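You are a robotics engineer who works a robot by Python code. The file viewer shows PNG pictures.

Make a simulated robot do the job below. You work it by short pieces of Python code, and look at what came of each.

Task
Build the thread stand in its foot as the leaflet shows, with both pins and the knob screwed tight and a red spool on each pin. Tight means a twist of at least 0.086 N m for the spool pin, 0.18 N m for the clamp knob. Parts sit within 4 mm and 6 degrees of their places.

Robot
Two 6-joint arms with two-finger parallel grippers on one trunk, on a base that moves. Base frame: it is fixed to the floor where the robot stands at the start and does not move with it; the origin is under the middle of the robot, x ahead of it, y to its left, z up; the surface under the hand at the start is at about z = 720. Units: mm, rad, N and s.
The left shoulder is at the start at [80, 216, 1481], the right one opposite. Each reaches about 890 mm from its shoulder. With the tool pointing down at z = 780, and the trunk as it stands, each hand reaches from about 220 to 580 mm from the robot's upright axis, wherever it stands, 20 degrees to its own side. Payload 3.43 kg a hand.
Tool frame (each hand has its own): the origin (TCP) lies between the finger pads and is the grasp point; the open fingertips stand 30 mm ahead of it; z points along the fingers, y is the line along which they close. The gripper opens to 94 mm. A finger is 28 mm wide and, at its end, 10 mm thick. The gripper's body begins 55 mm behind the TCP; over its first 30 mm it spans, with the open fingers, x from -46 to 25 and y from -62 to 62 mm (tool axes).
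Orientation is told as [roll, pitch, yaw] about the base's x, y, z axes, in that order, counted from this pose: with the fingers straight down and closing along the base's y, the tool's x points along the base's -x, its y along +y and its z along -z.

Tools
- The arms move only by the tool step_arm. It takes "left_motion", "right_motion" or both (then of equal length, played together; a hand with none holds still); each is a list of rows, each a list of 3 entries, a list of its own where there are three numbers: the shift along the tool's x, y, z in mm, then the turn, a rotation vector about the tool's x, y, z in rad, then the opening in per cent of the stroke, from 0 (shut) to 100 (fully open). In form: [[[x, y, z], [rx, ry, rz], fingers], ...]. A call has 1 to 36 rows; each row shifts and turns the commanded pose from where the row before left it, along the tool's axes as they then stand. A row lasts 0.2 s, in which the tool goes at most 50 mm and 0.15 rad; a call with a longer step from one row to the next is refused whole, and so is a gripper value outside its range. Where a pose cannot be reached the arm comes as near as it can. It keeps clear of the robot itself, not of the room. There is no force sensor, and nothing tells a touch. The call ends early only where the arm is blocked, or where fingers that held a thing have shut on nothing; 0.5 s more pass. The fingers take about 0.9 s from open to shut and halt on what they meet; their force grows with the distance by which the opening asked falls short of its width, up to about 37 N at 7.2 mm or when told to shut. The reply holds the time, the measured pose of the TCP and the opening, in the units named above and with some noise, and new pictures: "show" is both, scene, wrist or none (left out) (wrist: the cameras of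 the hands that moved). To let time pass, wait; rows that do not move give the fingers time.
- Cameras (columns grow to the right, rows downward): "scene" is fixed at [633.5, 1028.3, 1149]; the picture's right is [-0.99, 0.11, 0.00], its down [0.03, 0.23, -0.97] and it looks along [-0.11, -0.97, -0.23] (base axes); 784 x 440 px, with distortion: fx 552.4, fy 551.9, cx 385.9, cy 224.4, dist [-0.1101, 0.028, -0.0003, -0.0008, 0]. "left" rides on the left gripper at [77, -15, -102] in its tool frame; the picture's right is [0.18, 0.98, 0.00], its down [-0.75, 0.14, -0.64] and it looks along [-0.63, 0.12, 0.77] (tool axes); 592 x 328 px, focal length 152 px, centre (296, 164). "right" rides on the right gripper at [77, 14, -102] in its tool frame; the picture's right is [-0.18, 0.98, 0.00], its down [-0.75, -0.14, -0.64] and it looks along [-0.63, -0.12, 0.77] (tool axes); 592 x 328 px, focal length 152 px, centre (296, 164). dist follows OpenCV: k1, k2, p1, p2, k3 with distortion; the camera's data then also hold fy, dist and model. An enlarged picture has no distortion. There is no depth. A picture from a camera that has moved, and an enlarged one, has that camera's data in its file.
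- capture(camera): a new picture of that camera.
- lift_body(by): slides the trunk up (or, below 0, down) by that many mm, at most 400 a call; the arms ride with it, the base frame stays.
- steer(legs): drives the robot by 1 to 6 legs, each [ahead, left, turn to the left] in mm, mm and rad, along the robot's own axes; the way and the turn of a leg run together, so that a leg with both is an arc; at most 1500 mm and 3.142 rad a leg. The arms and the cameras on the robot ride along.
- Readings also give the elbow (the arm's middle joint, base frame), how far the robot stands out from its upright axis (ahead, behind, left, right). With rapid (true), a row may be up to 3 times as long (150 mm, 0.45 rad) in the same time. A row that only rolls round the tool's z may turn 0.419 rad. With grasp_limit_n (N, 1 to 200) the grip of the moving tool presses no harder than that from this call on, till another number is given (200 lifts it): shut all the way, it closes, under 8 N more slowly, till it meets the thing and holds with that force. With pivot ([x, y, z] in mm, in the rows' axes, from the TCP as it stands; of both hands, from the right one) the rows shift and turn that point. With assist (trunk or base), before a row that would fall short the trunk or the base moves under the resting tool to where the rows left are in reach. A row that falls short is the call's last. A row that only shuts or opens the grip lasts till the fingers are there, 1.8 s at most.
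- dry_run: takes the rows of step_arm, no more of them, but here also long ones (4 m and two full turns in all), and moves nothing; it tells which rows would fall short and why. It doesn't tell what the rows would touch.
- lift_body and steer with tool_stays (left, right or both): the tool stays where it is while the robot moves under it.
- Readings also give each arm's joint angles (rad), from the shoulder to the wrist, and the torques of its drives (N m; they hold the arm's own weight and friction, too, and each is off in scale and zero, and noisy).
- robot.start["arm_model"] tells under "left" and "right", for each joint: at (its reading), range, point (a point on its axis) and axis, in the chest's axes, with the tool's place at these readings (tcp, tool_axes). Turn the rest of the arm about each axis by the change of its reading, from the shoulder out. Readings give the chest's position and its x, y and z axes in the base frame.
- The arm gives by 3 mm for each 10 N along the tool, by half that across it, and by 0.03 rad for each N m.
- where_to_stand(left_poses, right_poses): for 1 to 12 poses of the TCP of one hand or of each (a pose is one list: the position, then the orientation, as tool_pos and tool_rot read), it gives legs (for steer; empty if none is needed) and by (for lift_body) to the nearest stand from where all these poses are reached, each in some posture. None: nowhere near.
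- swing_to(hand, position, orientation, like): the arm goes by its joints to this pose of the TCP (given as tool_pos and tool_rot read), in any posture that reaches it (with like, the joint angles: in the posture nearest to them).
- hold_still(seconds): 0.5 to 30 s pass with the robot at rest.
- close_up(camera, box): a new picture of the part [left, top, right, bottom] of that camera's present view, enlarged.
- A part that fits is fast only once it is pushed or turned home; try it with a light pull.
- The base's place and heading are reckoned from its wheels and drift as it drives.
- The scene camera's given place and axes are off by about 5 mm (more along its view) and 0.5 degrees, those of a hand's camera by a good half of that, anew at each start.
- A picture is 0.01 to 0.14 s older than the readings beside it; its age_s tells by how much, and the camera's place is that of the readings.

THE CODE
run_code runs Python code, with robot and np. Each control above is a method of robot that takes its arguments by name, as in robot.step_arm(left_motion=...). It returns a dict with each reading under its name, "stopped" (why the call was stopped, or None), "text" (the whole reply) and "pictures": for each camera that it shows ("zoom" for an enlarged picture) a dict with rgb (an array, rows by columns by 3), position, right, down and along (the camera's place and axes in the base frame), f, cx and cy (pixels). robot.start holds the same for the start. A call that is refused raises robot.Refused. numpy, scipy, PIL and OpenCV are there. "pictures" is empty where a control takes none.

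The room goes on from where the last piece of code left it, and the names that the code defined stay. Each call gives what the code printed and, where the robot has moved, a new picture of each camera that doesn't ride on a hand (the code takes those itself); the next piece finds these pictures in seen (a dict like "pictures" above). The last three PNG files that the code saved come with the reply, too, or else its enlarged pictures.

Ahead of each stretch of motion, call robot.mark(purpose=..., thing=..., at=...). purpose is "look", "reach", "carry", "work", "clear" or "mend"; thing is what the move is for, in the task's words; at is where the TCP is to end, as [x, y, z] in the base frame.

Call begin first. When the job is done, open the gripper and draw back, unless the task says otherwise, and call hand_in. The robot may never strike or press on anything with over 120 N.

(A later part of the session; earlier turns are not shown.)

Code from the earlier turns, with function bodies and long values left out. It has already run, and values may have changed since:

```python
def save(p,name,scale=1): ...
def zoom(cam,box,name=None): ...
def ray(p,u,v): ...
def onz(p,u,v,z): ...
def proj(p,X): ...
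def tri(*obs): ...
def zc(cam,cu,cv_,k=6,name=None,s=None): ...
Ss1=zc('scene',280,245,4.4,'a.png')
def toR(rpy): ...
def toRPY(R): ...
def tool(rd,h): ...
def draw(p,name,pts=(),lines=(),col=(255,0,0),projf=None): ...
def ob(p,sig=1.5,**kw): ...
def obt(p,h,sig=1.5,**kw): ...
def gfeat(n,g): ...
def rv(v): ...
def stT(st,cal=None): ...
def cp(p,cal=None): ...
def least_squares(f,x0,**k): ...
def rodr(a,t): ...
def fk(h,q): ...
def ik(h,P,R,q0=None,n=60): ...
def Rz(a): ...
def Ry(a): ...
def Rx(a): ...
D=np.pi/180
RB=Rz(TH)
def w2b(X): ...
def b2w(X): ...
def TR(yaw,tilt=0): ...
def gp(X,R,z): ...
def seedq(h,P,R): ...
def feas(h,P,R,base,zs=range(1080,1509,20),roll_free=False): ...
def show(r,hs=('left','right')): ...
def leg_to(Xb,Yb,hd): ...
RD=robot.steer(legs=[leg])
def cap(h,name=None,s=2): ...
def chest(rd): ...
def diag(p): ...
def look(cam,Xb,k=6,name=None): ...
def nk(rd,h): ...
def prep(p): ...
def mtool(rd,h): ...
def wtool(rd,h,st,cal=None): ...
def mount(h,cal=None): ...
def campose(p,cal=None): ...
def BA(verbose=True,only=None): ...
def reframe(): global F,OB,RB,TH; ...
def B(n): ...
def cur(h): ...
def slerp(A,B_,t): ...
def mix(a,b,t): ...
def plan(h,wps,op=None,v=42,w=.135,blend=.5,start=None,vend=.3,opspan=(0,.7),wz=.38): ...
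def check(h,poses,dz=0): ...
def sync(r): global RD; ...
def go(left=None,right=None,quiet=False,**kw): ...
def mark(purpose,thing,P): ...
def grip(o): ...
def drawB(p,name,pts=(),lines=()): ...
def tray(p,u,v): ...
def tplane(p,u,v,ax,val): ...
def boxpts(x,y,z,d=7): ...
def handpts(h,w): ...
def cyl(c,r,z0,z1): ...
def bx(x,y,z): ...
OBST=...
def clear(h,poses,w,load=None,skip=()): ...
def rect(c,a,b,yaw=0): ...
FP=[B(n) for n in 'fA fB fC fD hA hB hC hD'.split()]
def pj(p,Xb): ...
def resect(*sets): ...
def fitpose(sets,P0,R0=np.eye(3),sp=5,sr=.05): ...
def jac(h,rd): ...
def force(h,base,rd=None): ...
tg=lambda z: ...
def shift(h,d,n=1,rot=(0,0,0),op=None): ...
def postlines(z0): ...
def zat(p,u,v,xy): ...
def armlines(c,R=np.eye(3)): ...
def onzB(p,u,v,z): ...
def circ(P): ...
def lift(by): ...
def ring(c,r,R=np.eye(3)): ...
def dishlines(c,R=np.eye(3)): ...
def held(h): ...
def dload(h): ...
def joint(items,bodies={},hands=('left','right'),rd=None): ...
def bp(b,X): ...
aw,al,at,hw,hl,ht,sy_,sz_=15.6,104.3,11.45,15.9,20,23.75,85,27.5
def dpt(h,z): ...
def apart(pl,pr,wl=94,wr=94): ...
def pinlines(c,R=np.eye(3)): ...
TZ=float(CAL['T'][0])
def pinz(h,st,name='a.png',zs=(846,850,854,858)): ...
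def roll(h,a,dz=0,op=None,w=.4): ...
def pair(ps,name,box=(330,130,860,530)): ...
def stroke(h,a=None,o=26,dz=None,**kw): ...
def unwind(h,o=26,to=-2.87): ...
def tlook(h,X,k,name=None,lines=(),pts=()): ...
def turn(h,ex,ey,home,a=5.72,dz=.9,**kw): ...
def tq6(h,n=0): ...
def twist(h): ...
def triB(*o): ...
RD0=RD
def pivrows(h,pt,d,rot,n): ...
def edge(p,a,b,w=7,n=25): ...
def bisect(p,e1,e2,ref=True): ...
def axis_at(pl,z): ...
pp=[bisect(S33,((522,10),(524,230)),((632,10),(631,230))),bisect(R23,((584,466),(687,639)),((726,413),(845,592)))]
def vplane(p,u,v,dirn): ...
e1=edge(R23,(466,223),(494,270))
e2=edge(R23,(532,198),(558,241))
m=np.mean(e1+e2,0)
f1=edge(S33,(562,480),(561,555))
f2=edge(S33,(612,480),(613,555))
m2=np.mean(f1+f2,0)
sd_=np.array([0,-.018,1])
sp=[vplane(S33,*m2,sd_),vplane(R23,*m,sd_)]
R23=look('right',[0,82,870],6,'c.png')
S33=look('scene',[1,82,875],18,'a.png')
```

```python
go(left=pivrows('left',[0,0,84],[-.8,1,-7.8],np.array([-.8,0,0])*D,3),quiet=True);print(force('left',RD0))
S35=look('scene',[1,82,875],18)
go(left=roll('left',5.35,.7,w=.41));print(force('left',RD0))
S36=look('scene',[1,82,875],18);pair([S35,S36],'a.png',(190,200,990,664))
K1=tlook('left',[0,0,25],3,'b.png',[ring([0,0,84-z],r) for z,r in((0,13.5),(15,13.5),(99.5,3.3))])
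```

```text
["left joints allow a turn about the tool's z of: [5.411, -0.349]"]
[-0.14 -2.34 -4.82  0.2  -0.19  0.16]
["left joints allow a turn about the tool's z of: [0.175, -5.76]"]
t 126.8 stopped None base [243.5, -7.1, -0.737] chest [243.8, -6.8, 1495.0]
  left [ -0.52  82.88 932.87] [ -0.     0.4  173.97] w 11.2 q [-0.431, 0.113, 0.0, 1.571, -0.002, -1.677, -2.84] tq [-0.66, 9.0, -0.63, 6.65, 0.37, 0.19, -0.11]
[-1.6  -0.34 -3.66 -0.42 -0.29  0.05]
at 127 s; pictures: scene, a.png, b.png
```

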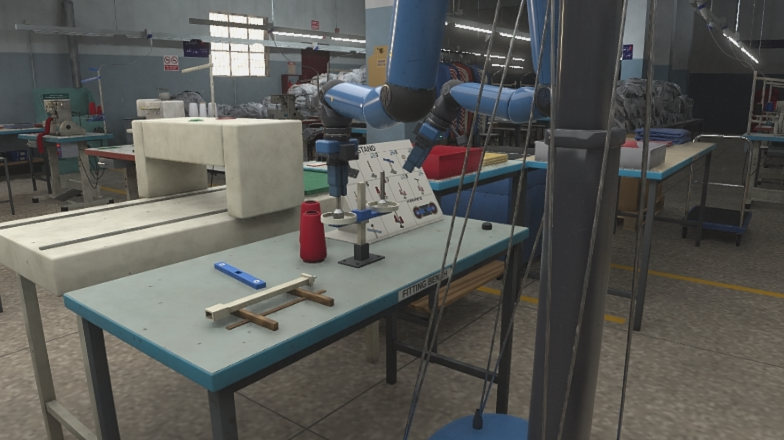

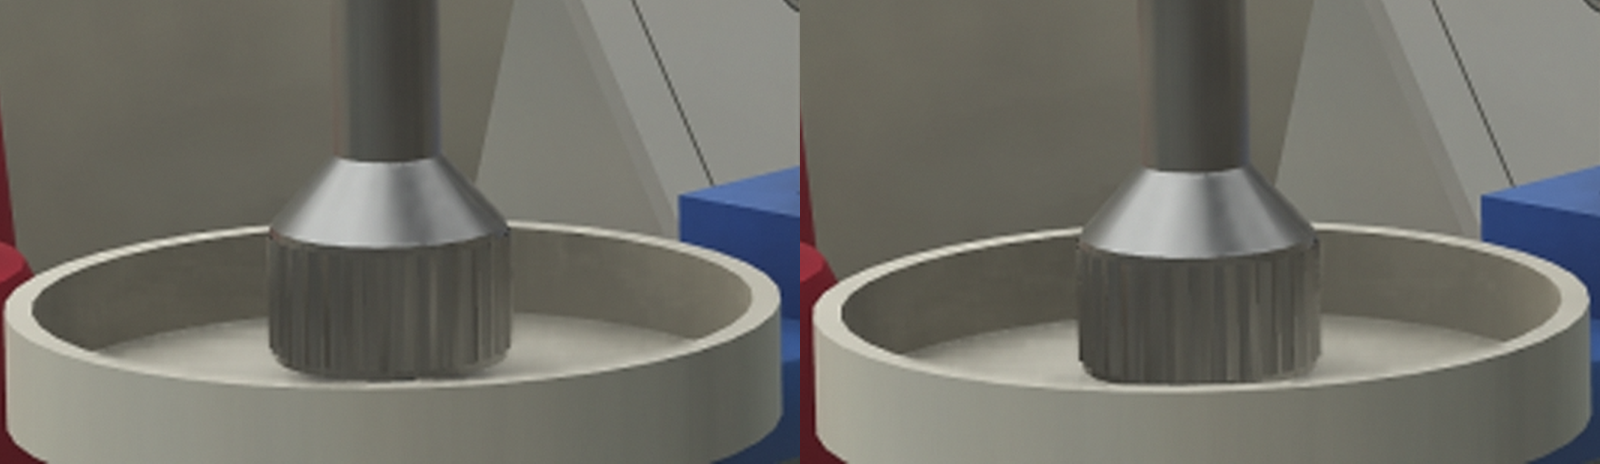

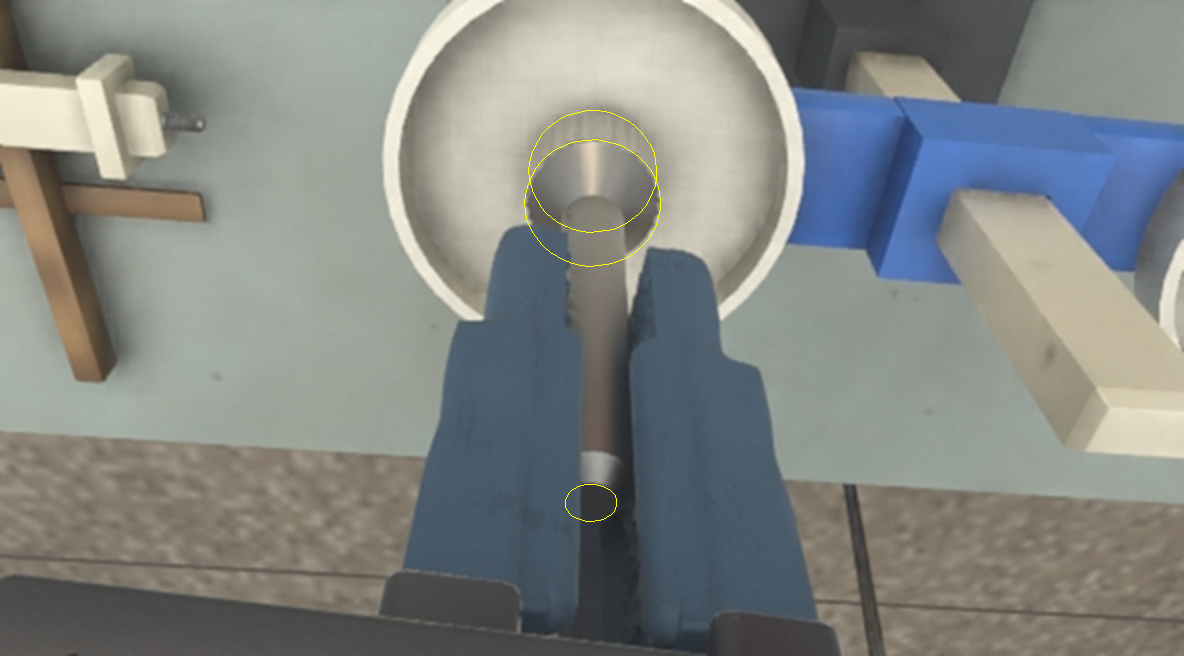

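```python
def stroke(h,a=5.72,o=27,dz=None,**kw):
    s=1 if h=='right' else -1;q=s*RD[h+'_joint angles'][6]
    return go(**{h:grip(o)+roll(h,-2.87-q,op=o,w=.41)+grip(0)+roll(h,a,a/2/np.pi if dz is None else dz,op=0,w=.41)},**kw)
stroke('left');print(force('left',RD0),twist('left'))
S37=look('scene',[1,82,875],18);pair([S36,S37],'a.png',(190,200,990,664))
K1=tlook('left',[0,0,25],3,'b.png',[ring([0,0,83.5-z],r) for z,r in((0,13.5),(15,13.5),(99.5,3.3))])
```

```text
["left joints allow a turn about the tool's z of: [0.0, -5.76]"]
t 135.0 stopped None base [243.5, -7.1, -0.737] chest [243.8, -7.2, 1495.0]
  left [  0.09  82.49 930.58] [ -0.08   0.43 173.24] w 11.2 q [-0.433, 0.115, 0.0, 1.564, -0.003, -1.672, -2.852] tq [-0.26, 10.52, -0.41, 6.78, 0.19, 0.05, -0.04]
[ 0.38 -0.29 -1.88 -0.23  0.15  0.12] -0.064
at 135 s; pictures: scene, a.png, b.png
```

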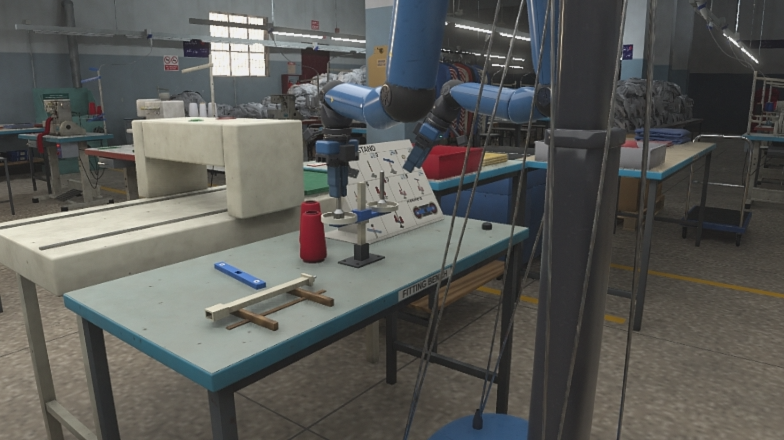

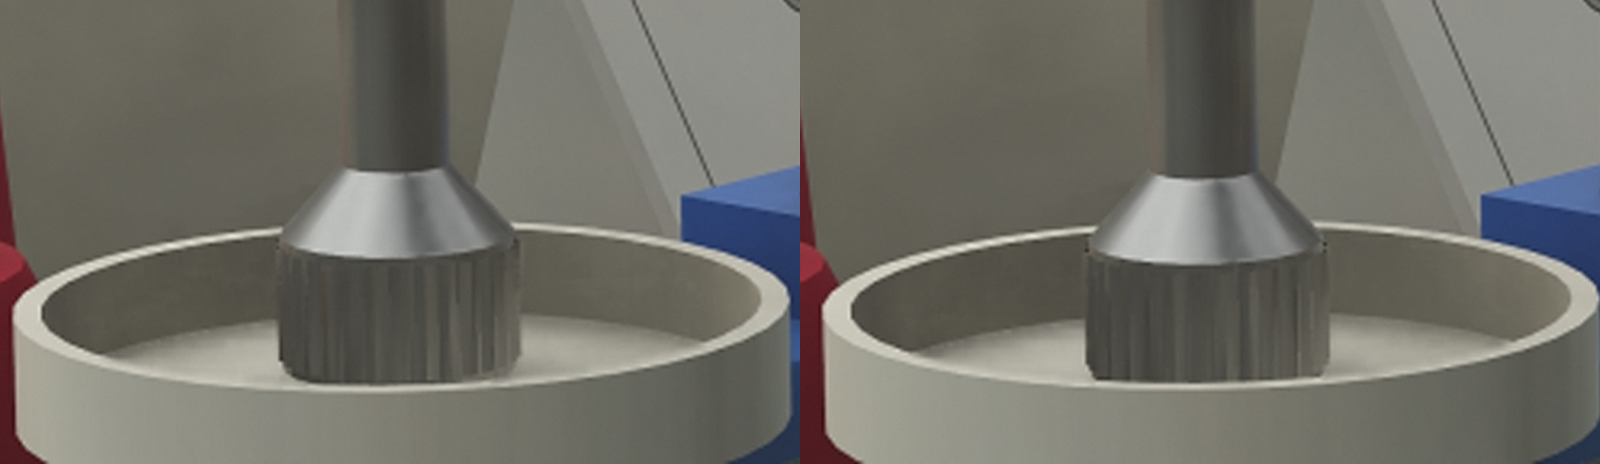

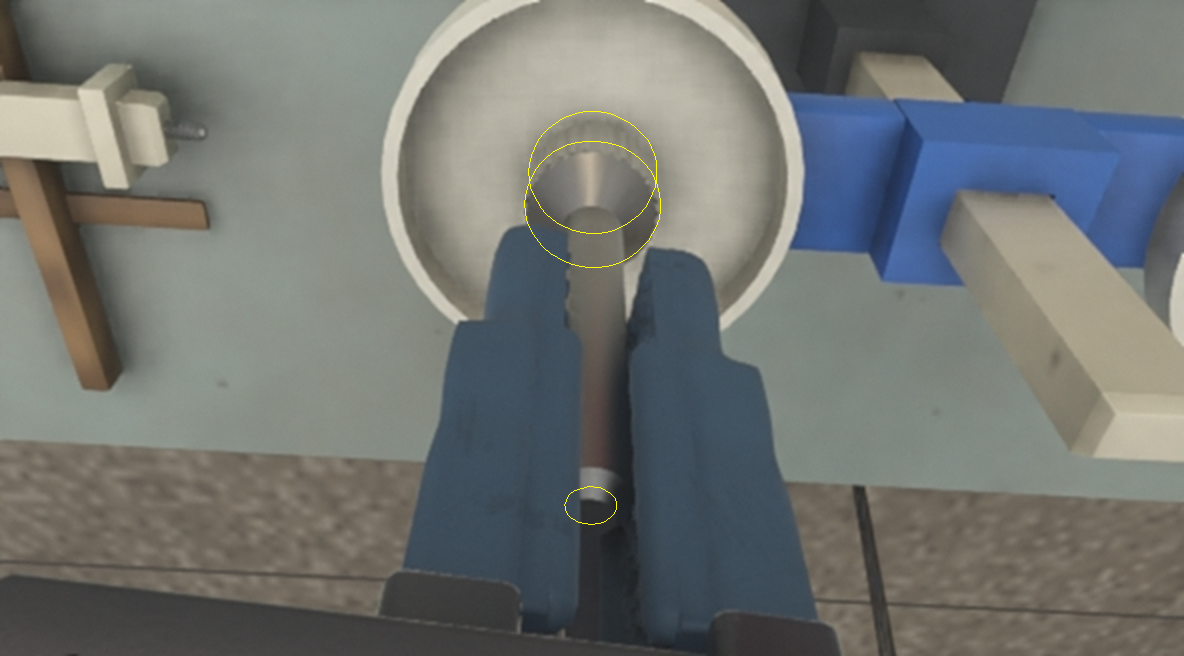

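```python
stroke('left');print(force('left',RD0),twist('left'))
S38=look('scene',[1,82,875],18)
if twist('left')<.1: stroke('left');print(force('left',RD0),twist('left'))
S39=look('scene',[1,82,875],18);pair([S38,S39],'a.png',(190,200,990,664))
K1=tlook('left',[0,0,25],3,'b.png',[ring([0,0,83.5-z],r) for z,r in((0,13.5),(15,13.5),(99.5,3.3))])
R25=look('right',[0,82,860],6,'c.png')
```

```text
["left joints allow a turn about the tool's z of: [0.175, -5.76]"]
t 143.2 stopped None base [243.5, -7.2, -0.737] chest [244.1, -8.2, 1495.6]
  left [  0.6   82.75 930.51] [ -0.47   0.3  173.72] w 11.2 q [-0.435, 0.117, 0.0, 1.555, -0.009, -1.669, -2.841] tq [-0.53, 10.0, -0.62, 6.99, 0.1, 0.17, -0.08]
[-0.63 -0.26 -2.17 -0.2  -0.17  0.08] -0.023999999999999994
["left joints allow a turn about the tool's z of: [0.0, -5.76]"]
t 151.7 stopped None base [243.5, -7.1, -0.737] chest [243.9, -8.1, 1495.6]
  left [ -0.41  83.28 928.36] [ -0.38   0.26 172.84] w 11.2 q [-0.433, 0.115, 0.0, 1.553, -0.007, -1.663, -2.859] tq [0.24, 10.48, -0.7, 6.97, -0.03, 0.07, -0.07]
[ 0.54  1.04 -1.53 -0.29  0.08  0.09] -0.03399999999999999
at 152 s; pictures: scene, a.png, b.png, c.png
```

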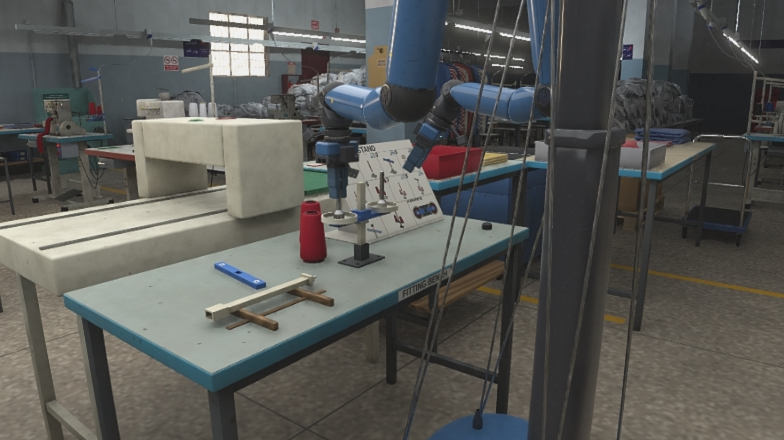

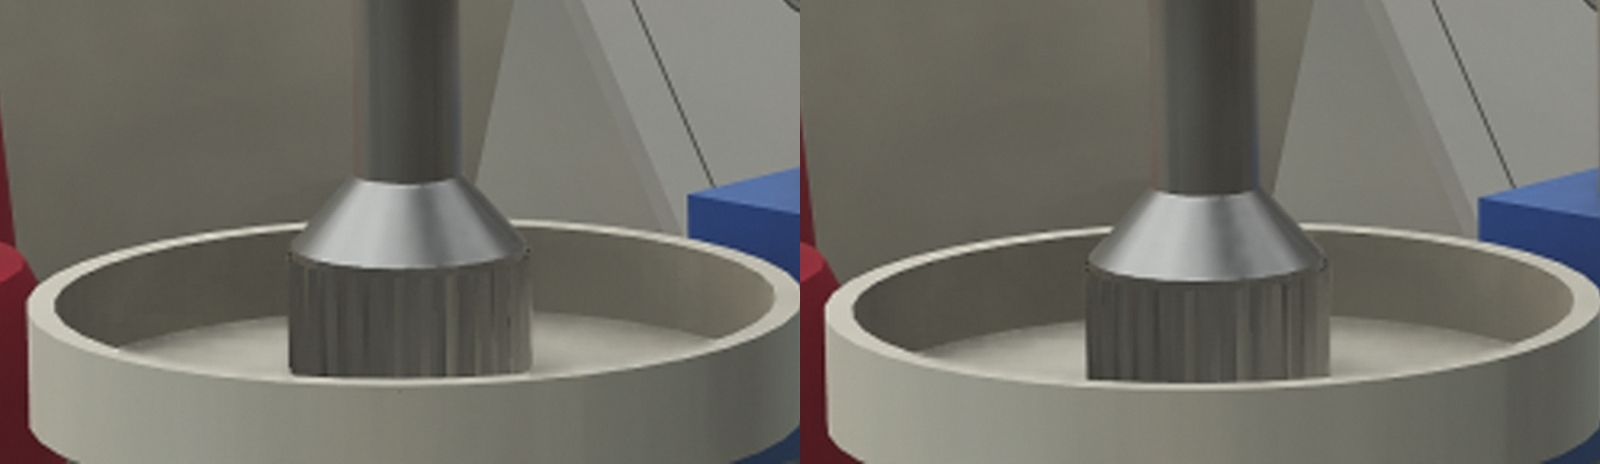

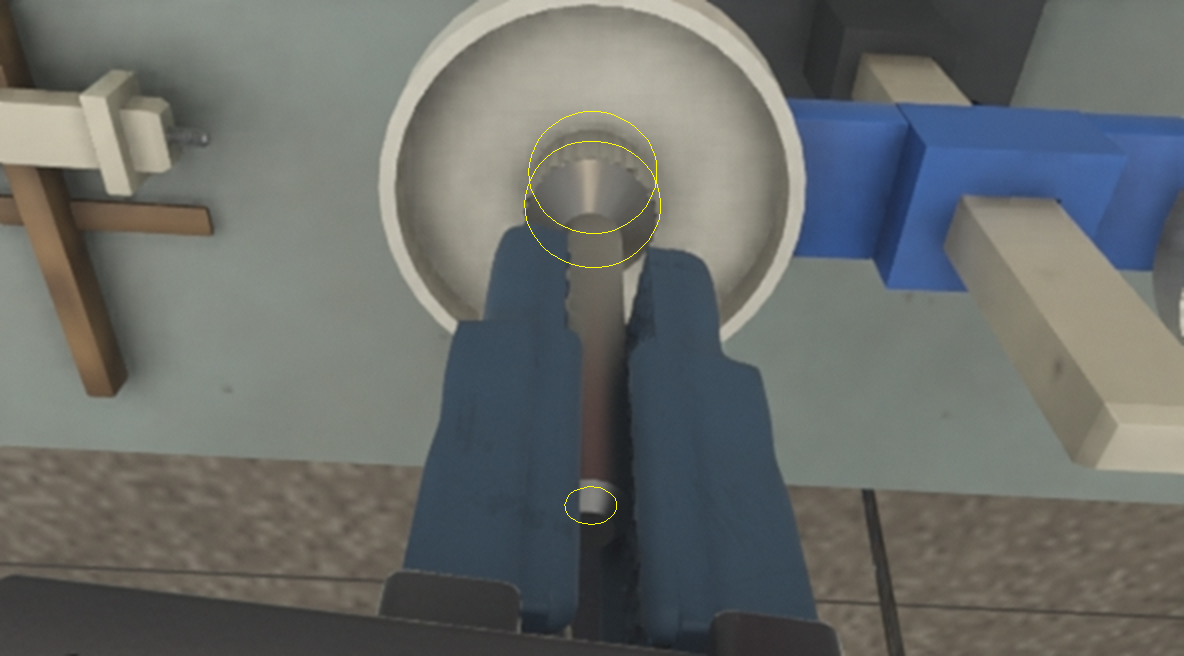

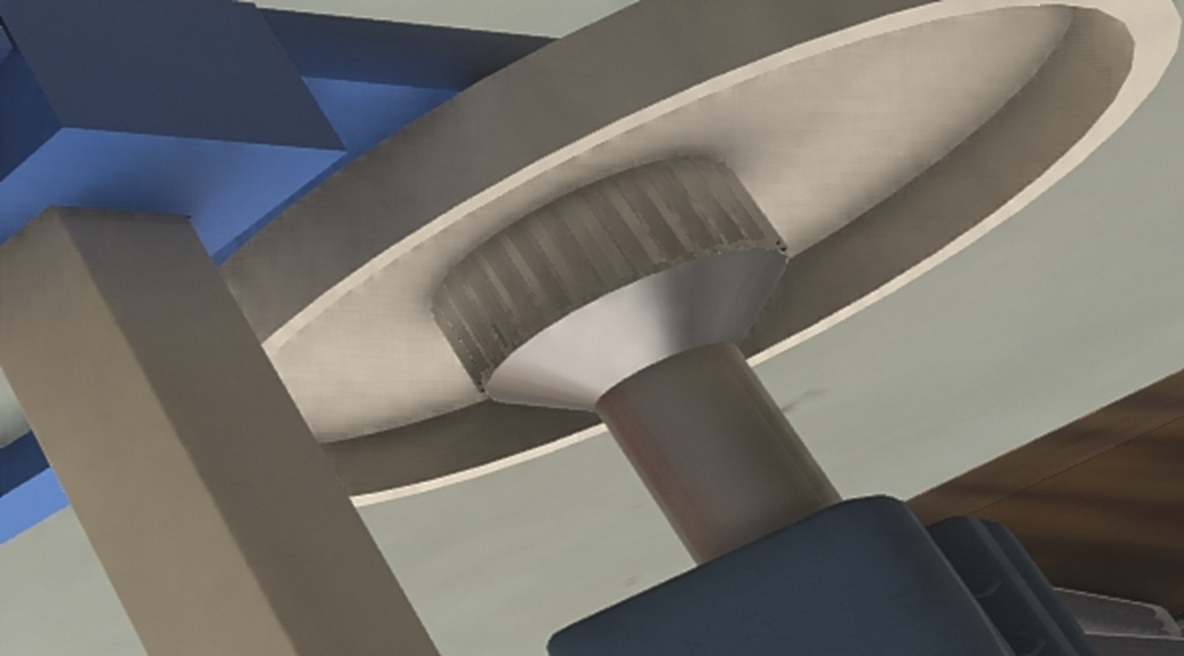

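```python
q=-RD['left_joint angles'][6]
go(left=grip(27)+shift('left',[-1.5,.8,0],1,op=27)+roll('left',-2.87-q,op=27,w=.41)+grip(0)+roll('left',3.4,.4,op=0,w=.41),grasp_limit_n=26);print(force('left',RD0),twist('left'))
for i in range(2):
    if twist('left')>.09: break
    go(left=roll('left',1.16,.1),quiet=True);print(RD['left_joint angles'][6],round(twist('left'),3),force('left',RD0))
S40=look('scene',[1,82,875],18);pair([S39,S40],'a.png',(190,200,990,664))
K1=tlook('left',[0,0,25],3,'b.png',[ring([0,0,83-z],r) for z,r in((0,13.5),(15,13.5),(99.5,3.3))])
R26=look('right',[0,82,860],6,'c.png')
```

```text
["left joints allow a turn about the tool's z of: [2.443, -3.491]"]
t 159.5 stopped None base [243.6, -7.1, -0.737] chest [245.1, -7.3, 1495.2]
  left [ -1.48  85.57 928.14] [  0.7    0.18 -53.47] w 11.3 q [-0.433, 0.11, 0.0, 1.559, -0.012, -1.665, -0.525] tq [-1.95, 10.21, -0.79, 7.08, 1.1, 0.2, -0.3]
[-1.76 -3.45 -1.95 -0.43 -0.06 -0.14] 0.196
at 160 s; pictures: scene, a.png, b.png, c.png
```

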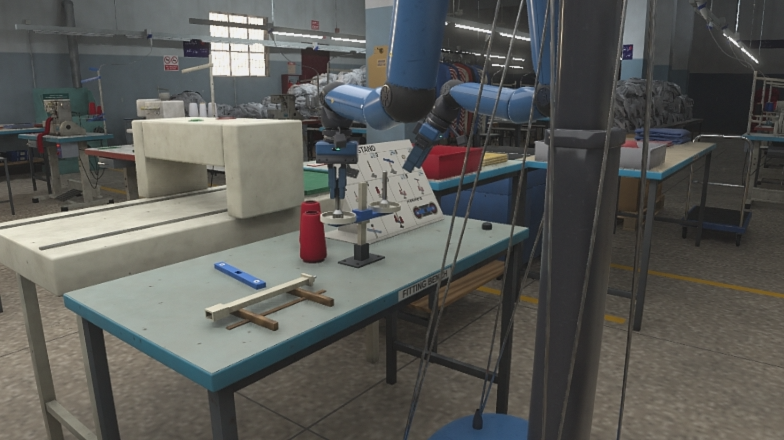

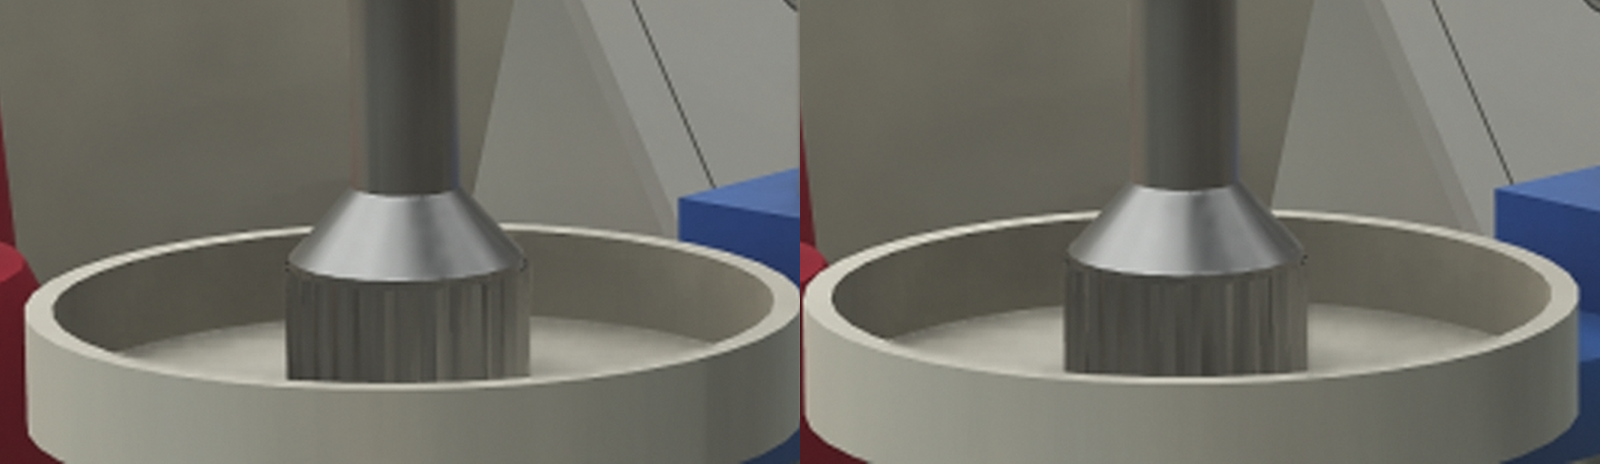

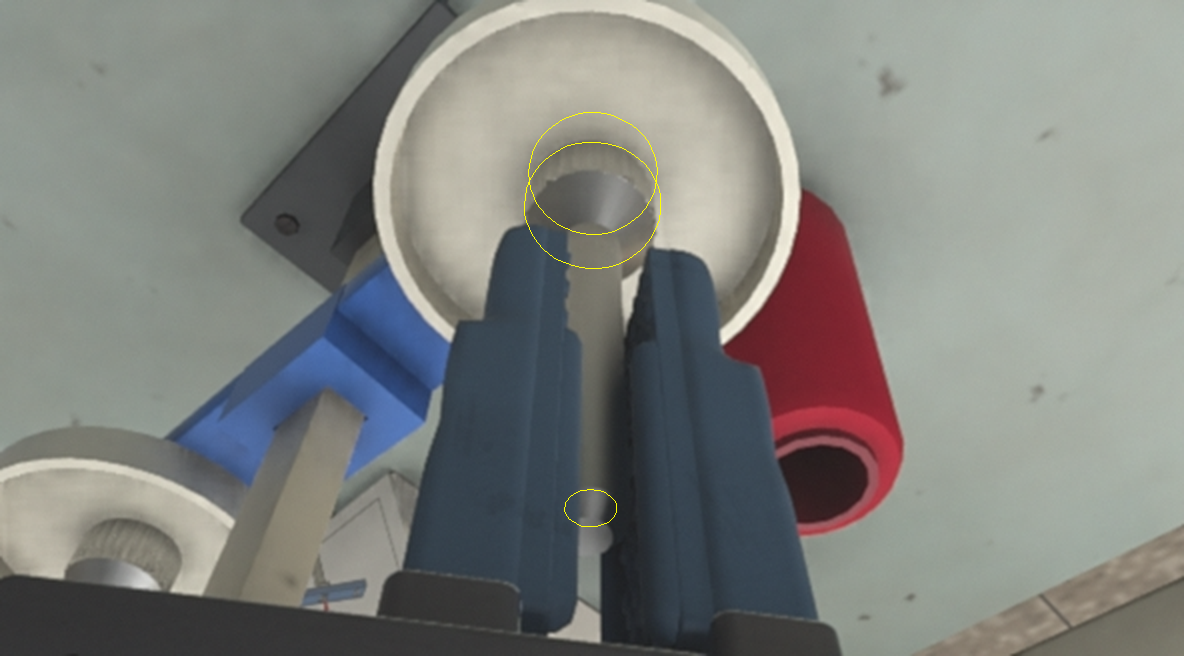

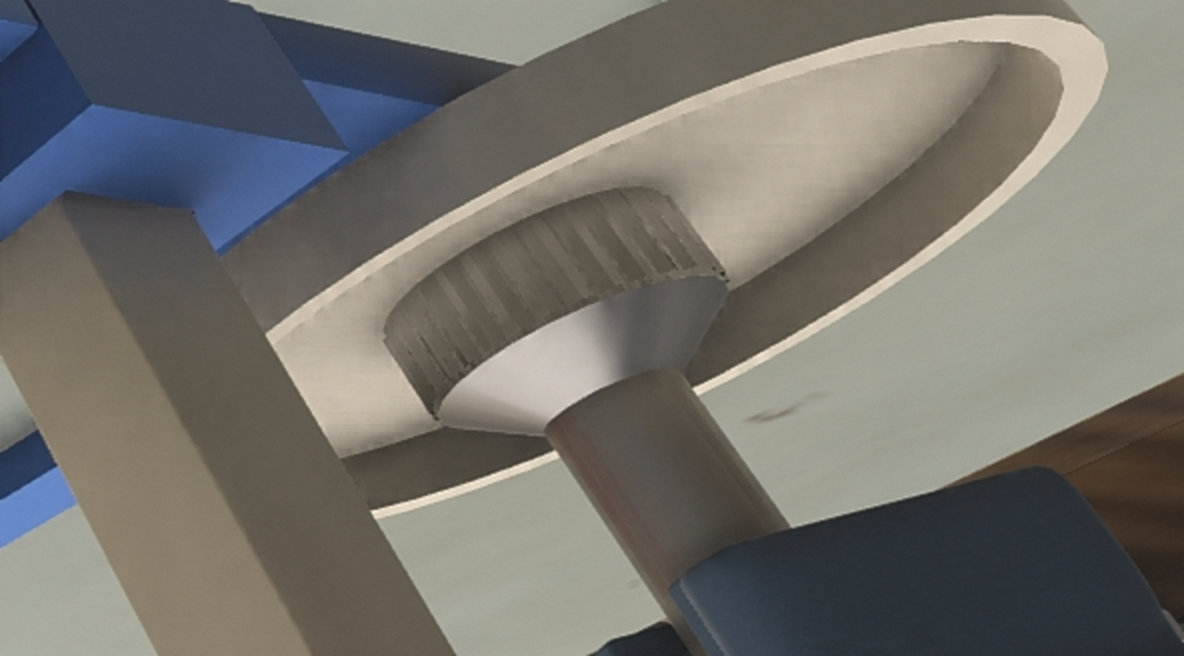

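```python
go(left=[[[0,0,0],[0,0,.22],0]]*2,grasp_limit_n=28);print(twist('left'),force('left',RD0))
S41=look('scene',[1,82,875],18);pair([S40,S41],'a.png',(190,200,990,664))
R27=look('right',[0,82,860],6);pair([R26,R27],'c.png',(300,100,900,560))
S42=look('scene',[0,0,860],4,'b.png')
```

```text
["left joints allow a turn about the tool's z of: [1.92, -3.84]"]
t 160.4 stopped None base [243.5, -7.1, -0.737] chest [244.8, -7.3, 1495.2]
  left [ -0.43  83.84 928.49] [  1.08   0.19 -78.53] w 10.8 q [-0.438, 0.106, 0.0, 1.564, -0.014, -1.658, -0.958] tq [-1.78, 9.77, -0.67, 7.15, 0.78, -0.24, -0.31]
0.20600000000000002 [-3.3  -2.06 -0.24 -0.26 -0.09 -0.15]
at 160 s; pictures: scene, a.png, c.png, b.png
```

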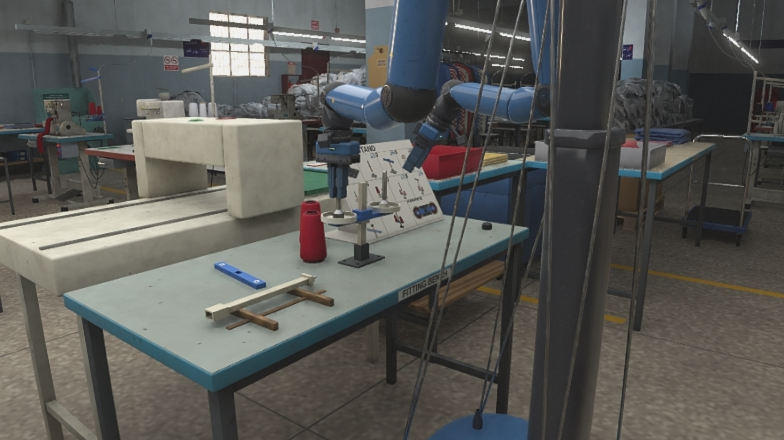

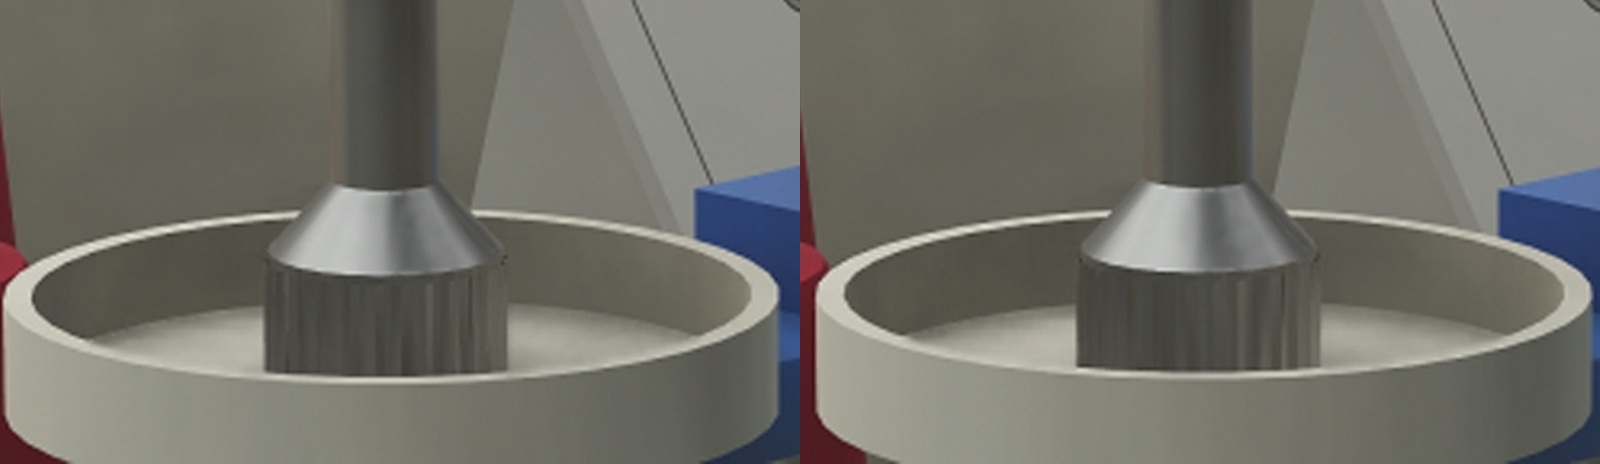

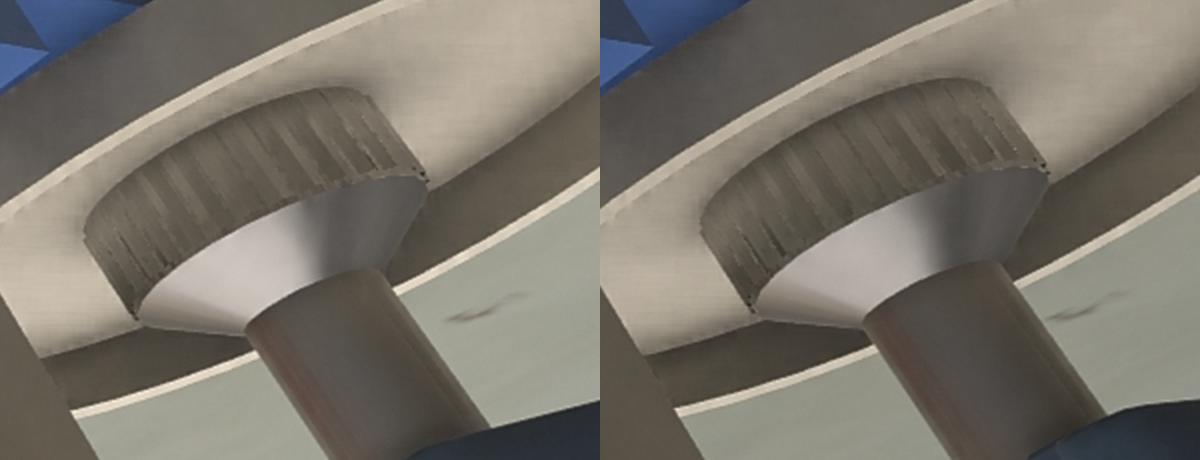

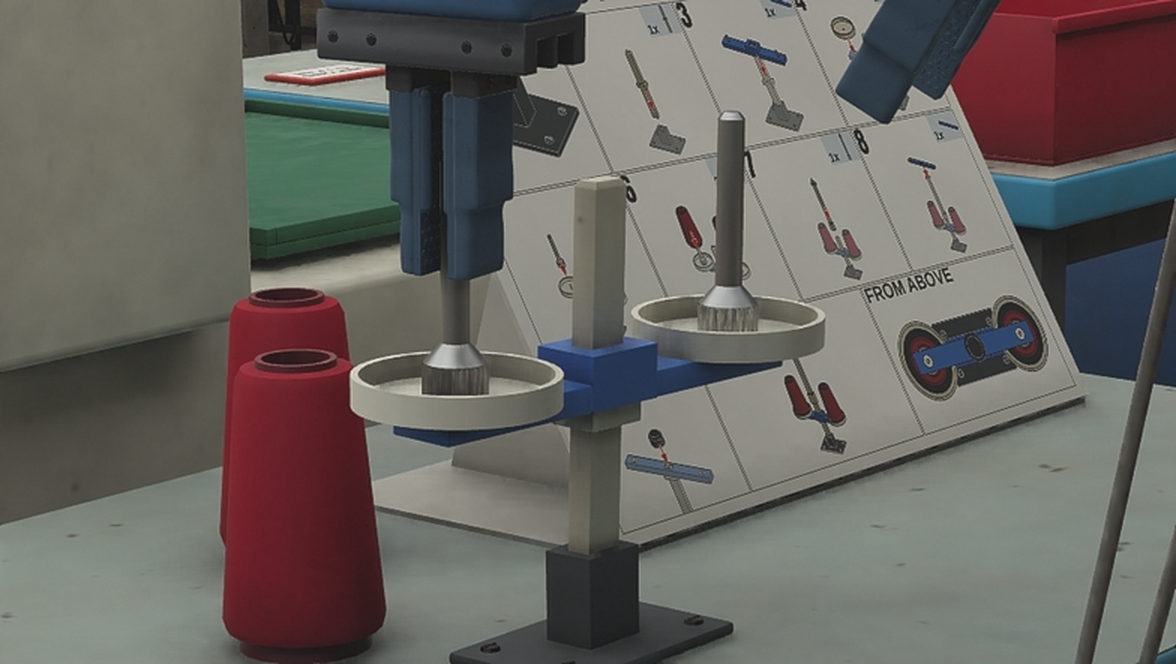

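```python
R28=look('right',[0,-10,850],2.2);drawB(R28,'a.png',FP+[[0,-85,945]],armlines([0,0,831])[2:]+postlines(727)[2:])
S43=look('scene',[0,0,875],6.5);drawB(S43,'b.png',[[0,-85,945]],armlines([0,0,831])+postlines(727)[2:])
L28=look('left',[0,20,850],1.8);drawB(L28,'c.png',FP+[B('spA'),B('sA'),B('sB')],armlines([0,0,831])[2:])
```

```text
at 160 s; pictures: a.png, b.png, c.png
```

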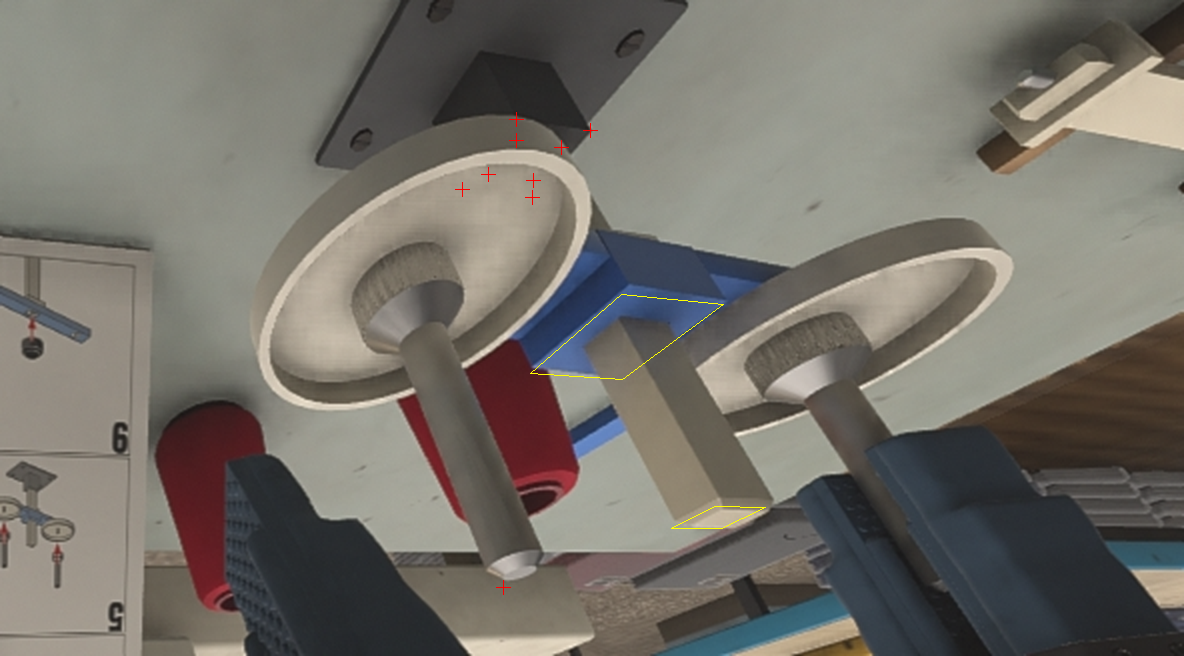

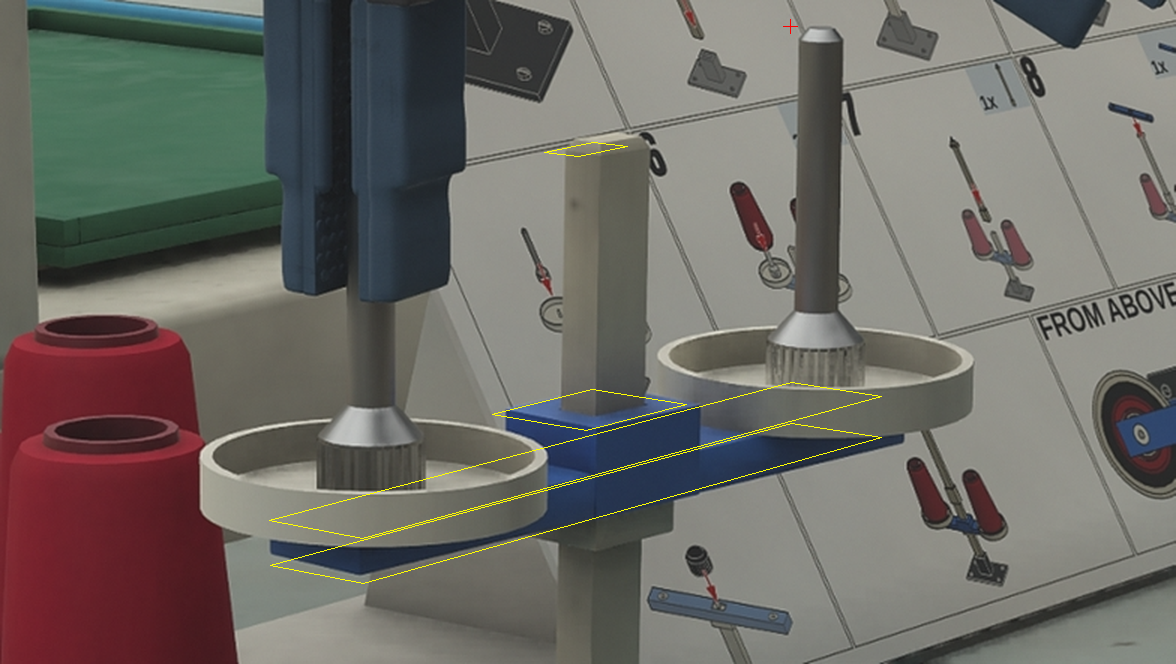

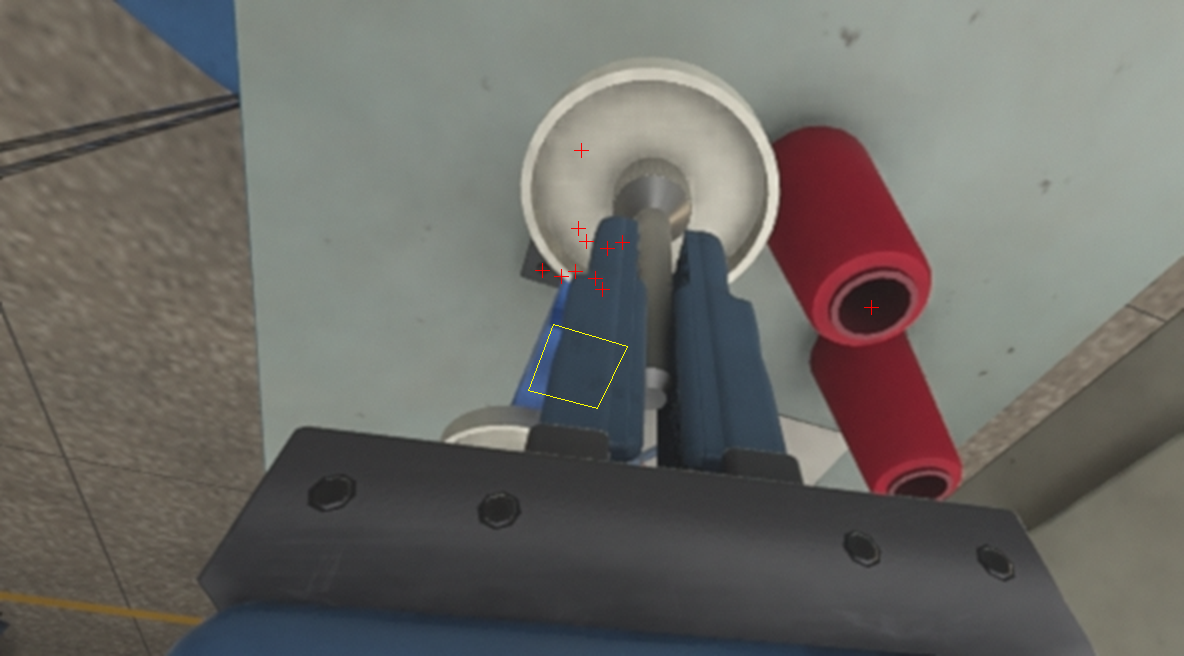

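```python
def standfit(items,hands=('right',)):
    joint(items,dict(arm=([0,0,831],np.eye(3),4,50),post=([0,0,726.3],np.eye(3),.5,30)),hands=hands)
    print('pinL',bp('arm',(0,85,14.5)),bp('arm',(0,85,114)),'pinR',bp('arm',(0,-85,14.5)),bp('arm',(0,-85,114)),'post top',bp('post',(0,0,200)))
pa,pb_=5.75,9.75
standfit([(R28,None,'sA',440,9,2),(R28,None,'sB',633,45,2),(R28,None,'sD',362,140,2),(R28,None,'fB',590,130),
(R28,'arm',(-hw,-hl,ht),628,286),(R28,'arm',(-hw,hl,ht),725,302),(R28,'arm',(hw,-hl,ht),534,370),(R28,'arm',(0,-85,114),515,571,2),(R28,'post',(-pa,-pb_,197),723,496),(R28,'post',(-pa,pb_,197),773,502),(R28,'post',(pa,-pb_,197),677,520),
(S43,'arm',(0,-85,114),821,28),(S43,'arm',(hw,hl,ht),506,409),(S43,'arm',(-hw,-hl,ht),700,405),(S43,'arm',(-aw,al,0),360,574),(S43,'arm',(-aw,-al,0),904,441),(S43,'arm',(0,85,29.5),371,437),(S43,'post',(pa,pb_,197),565,149),(S43,'post',(-pa,-pb_,197),649,146)])
```

```text
res [ 0.8 -0.  -1.3  0.3 -0.2  1.   0.9 -0.1  0.  -0.2  0.3 -0.2 -1.6 -1.6  0.9  0.8 -0.3  0.8  0.2 -0.7  0.2  0.4 -0.3  0.3 -0.3 -0.2  0.1 -0.9  0.3  0.6 -0.5
  0.6 -0.2 -1.1  0.   0.2  0.1  0.3]
right [-0.06  0.2   0.28 -1.58  0.02 -0.55]
arm [ -1.99  -2.32 831.73] [ 0.55 -0.92 -2.48]
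post [ -0.04   0.01 726.39] [ 1.04 -1.15 -1.98]
pinL [  1.44  82.46 847.08] [ -0.18  81.54 946.56] pinR [ -5.89 -87.37 845.38] [ -7.51 -88.3  944.86] post top [ -4.12  -3.53 926.32]
at 160 s; pictures: none, as the robot has not moved
```

```python
for (u0,u1,v) in((737,873,140),(724,902,400),(742,886,432),(758,850,118)):
    a=zat(Ss1,u0,v,B('spA'));b=zat(Ss1,u1,v,B('spA'));print(np.linalg.norm(a-b)/2,(a+b)[2]/2)
mark('clear','spool pin',[20,150,960])
go(left=pivrows('left',[-4,0,82],[-.8,2.6,-.5],np.array([-.4,.6,2.6])*D,2)+grip(40))
del OBST['studL'],OBST['studR'];OBST['pinL']=cyl([0,85],6,843,946)
def cone(c,z0=TZ):
    c=np.array(c[:2])
    return lambda X:np.hypot(np.maximum(0,np.linalg.norm(X[:,:2]-c,axis=1)-np.interp(X[:,2]-z0,[15,118,128],[33,24.5,18])),np.maximum(0,np.maximum(X[:,2]-z0-128,z0-X[:,2])))
OBST['spA']=cone(B('spA'));OBST['spB']=cone(B('spB'))
GZ=TZ+92
for yl in(-50,-60,-70):
  for yr,tl_ in((0,30),(5,30),(5,25)):
    RsA=TR(yl,30);PsA=gp([*B('spA')[:2],GZ],RsA,25);RsB=TR(yr,tl_);PsB=gp([*B('spB')[:2],GZ],RsB,25)
    print(yl,yr,tl_);apart([(PsA,RsA)],[(PsB,RsB)],72,72)
    if yr==0: clear('left',[(PsA+[0,0,50],RsA),(PsA,RsA)],72)
    if yl==-50: clear('right',[(PsB+[0,0,50],RsB),(PsB,RsB)],72);check('right',[(PsB,RsB)],-95);check('right',[(gp([0,-85,1050],TR(20,tl_),25),TR(20,tl_))],-95)
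```

```text
26.425805007939122 838.4072845907219
35.20179534642227 732.2218691725287
28.547797369309187 718.78935608081
17.85261958895921 847.178770991249
["left joints allow a turn about the tool's z of: [1.92, -3.84]"]
t 161.5 stopped None base [243.5, -7.1, -0.737] chest [243.5, -8.3, 1495.9]
  left [ -2.18  86.33 926.54] [ -0.39  -0.3  -76.05] w 37.8 q [-0.421, 0.108, 0.0, 1.555, 0.009, -1.665, -0.93] tq [-0.62, 10.87, -0.43, 7.49, -0.14, -0.16, -0.14]
-50 0 30
apart [36]
clearance {'spA': (8.9, 0), 'foot': (69.0, 0), 'post': (61.6, 0), 'collar': (53.2, 0), 'arm': (24.2, 0), 'hub': (47.5, 0), 'dishL': (0.0, 0), 'pinL': (14.0, 0)}
clearance {'spA': (48.8, 0), 'spB': (8.9, 0), 'leaf': (33.9, 0), 'post': (45.7, 0), 'collar': (67.6, 0), 'arm': (58.6, 0), 'hub': (52.4, 0), 'dishL': (59.6, 0), 'dishR': (43.9, 0), 'pinR': (67.3, 0)}
right 0 rows; margins [1.54 1.52 1.08 2.66 1.01 2.58] err 0.1 q end [-0.33  0.37  1.12 -0.21 -1.    0.42]
right 0 rows; margins [1.63 1.1  0.1  2.82 0.12 2.94] err 0.0 q end [-0.24 -0.05  2.46  0.05 -1.89 -0.06]
-50 5 30
apart [46]
clearance {'spA': (50.4, 0), 'spB': (8.9, 0), 'leaf': (28.6, 0), 'post': (43.2, 0), 'collar': (65.4, 0), 'arm': (56.2, 0), 'hub': (50.2, 0), 'dishL': (67.6, 0), 'dishR': (38.8, 0), 'pinR': (59.4, 0)}
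right 0 rows; margins [1.56 1.51 1.1  2.72 1.02 2.71] err 0.0 q end [-0.31  0.36  1.13 -0.15 -0.98  0.3 ]
right 0 rows; margins [1.63 1.1  0.1  2.82 0.12 2.94] err 0.0 q end [-0.24 -0.05  2.46  0.05 -1.89 -0.06]
-50 5 25
apart [52]
clearance {'spA': (55.2, 0), 'spB': (8.9, 0), 'leaf': (29.4, 0), 'post': (51.1, 0), 'arm': (67.1, 0), 'hub': (60.9, 0), 'dishR': (48.8, 0), 'pinR': (66.4, 0)}
right 0 rows; margins [1.57 1.56 1.05 2.75 0.94 2.73] err 0.0 q end [-0.3   0.41  1.08 -0.11 -1.07  0.27]
right 0 rows; margins [1.62 1.17 0.14 2.82 0.   2.94] err 0.0 q end [-0.24  0.01  2.43  0.04 -2.01 -0.06]
-60 0 30
apart [43]
clearance {'spA': (8.9, 0), 'post': (62.8, 0), 'collar': (55.0, 0), 'arm': (24.6, 0), 'hub': (49.2, 0), 'dishL': (0.0, 0), 'pinL': (25.1, 0)}
-60 5 30
apart [53]
-60 5 25
apart [59]
-70 0 30
apart [51]
clearance {'spA': (8.9, 0), 'post': (64.1, 0), 'collar': (56.2, 0), 'arm': (26.8, 0), 'hub': (50.0, 0), 'dishL': (0.0, 0), 'pinL': (34.5, 0)}
-70 5 30
apart [56]
-70 5 25
apart [56]
at 162 s; pictures: scene
```

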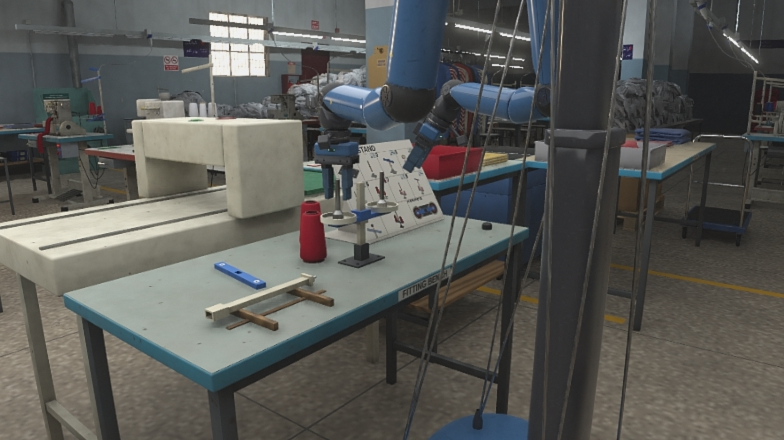

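```python
def cone(c,z0=TZ):
    c=np.array(c[:2])
    return lambda X:np.hypot(np.maximum(0,np.linalg.norm(X[:,:2]-c,axis=1)-np.interp(X[:,2]-z0,[12,118,128],[35.2,26.4,18])),np.maximum(0,np.maximum(X[:,2]-z0-128,z0-X[:,2])))
OBST['spA']=cone(B('spA'));OBST['spB']=cone(B('spB'))
GZ=TZ+95
RsB=TR(3,30);PsB=gp([*B('spB')[:2],GZ],RsB,25);clear('right',[(PsB+[0,0,50],RsB),(PsB,RsB)],76);check('right',[(PsB,RsB)]);check('right',[(gp([0,-85,1060],TR(20,30),25),TR(20,30))])
for yl in(-80,-90,-100,-110,-120):
    RsA=TR(yl,30);PsA=gp([*B('spA')[:2],GZ],RsA,25);print(yl);apart([(PsA,RsA)],[(PsB,RsB)],76,76);clear('left',[(PsA+[0,0,50],RsA),(PsA,RsA)],74);check('left',[(PsA,RsA)])
for y in(-40,-60,-80): check('left',[(gp([0,85,1060],TR(y,30),25),TR(y,30))])
```

```text
clearance {'spA': (50.9, 0), 'spB': (9.2, 0), 'leaf': (28.9, 0), 'post': (44.1, 0), 'collar': (67.9, 0), 'arm': (58.5, 0), 'hub': (52.4, 0), 'dishL': (65.2, 0), 'dishR': (42.0, 0), 'pinR': (62.2, 0)}
right 0 rows; margins [1.55 1.62 0.47 2.59 1.45 2.52] err 0.0 q end [-0.32  0.54  0.51 -0.27 -0.56  0.48]
right 0 rows; margins [1.63 0.95 0.27 2.82 0.44 2.93] err 0.0 q end [-0.24 -0.2   2.29  0.04 -1.57 -0.07]
-80
apart [46]
clearance {'spA': (8.2, 0), 'post': (65.9, 0), 'collar': (57.6, 0), 'arm': (29.8, 0), 'hub': (52.0, 0), 'dishL': (2.9, 0), 'pinL': (40.7, 0)}
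left 0 rows; margins [1.72 1.57 0.7  2.28 0.95 1.46] err 0.2 q end [-0.15  0.41  0.73  0.58 -1.06 -1.54]
-90
apart [41]
clearance {'spA': (8.2, 0), 'post': (68.3, 0), 'collar': (59.9, 0), 'arm': (34.8, 0), 'hub': (54.1, 0), 'dishL': (7.2, 0), 'pinL': (44.8, 0)}
left 0 rows; margins [1.73 1.64 0.5  2.26 0.93 1.25] err 0.1 q end [-0.14  0.53  0.54  0.6  -1.08 -1.75]
-100
apart [35]
clearance {'spA': (8.2, 0), 'spB': (66.6, 0), 'collar': (64.5, 0), 'arm': (35.3, 0), 'hub': (58.8, 0), 'dishL': (8.4, 0), 'pinL': (45.8, 0)}
left 0 rows; margins [1.73 1.51 0.28 2.27 0.93 1.06] err 5.5 q end [-0.14  0.65  0.31  0.6  -1.07 -1.95]
-110
apart [28]
clearance {'spA': (8.2, 0), 'spB': (64.2, 0), 'arm': (37.3, 0), 'hub': (65.2, 0), 'dishL': (9.8, 0), 'pinL': (47.4, 0)}
left 0 rows; margins [1.72 1.52 0.34 2.33 0.82 0.96] err 20.9 q end [-0.15  0.64  0.37  0.53 -1.18 -2.04]
-120
apart [23]
clearance {'spA': (8.2, 0), 'spB': (64.0, 0), 'arm': (39.8, 0), 'dishL': (12.4, 0), 'pinL': (49.9, 0)}
left 0 rows; margins [1.71 1.51 0.36 2.39 0.74 0.85] err 32.8 q end [-0.16  0.65  0.39  0.47 -1.27 -2.15]
left 0 rows; margins [1.56 1.04 0.36 2.66 0.4  2.65] err 0.0 q end [-0.31 -0.11  2.21  0.2  -1.61 -0.36]
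left 0 rows; margins [1.67 1.11 0.43 2.47 0.28 2.27] err 0.1 q end [-0.2  -0.05  2.14  0.4  -1.73 -0.73]
left 0 rows; margins [1.72 1.2  0.53 2.34 0.13 1.94] err 0.2 q end [-0.14  0.05  2.04  0.52 -1.87 -1.06]
at 162 s; pictures: none, as the robot has not moved
```

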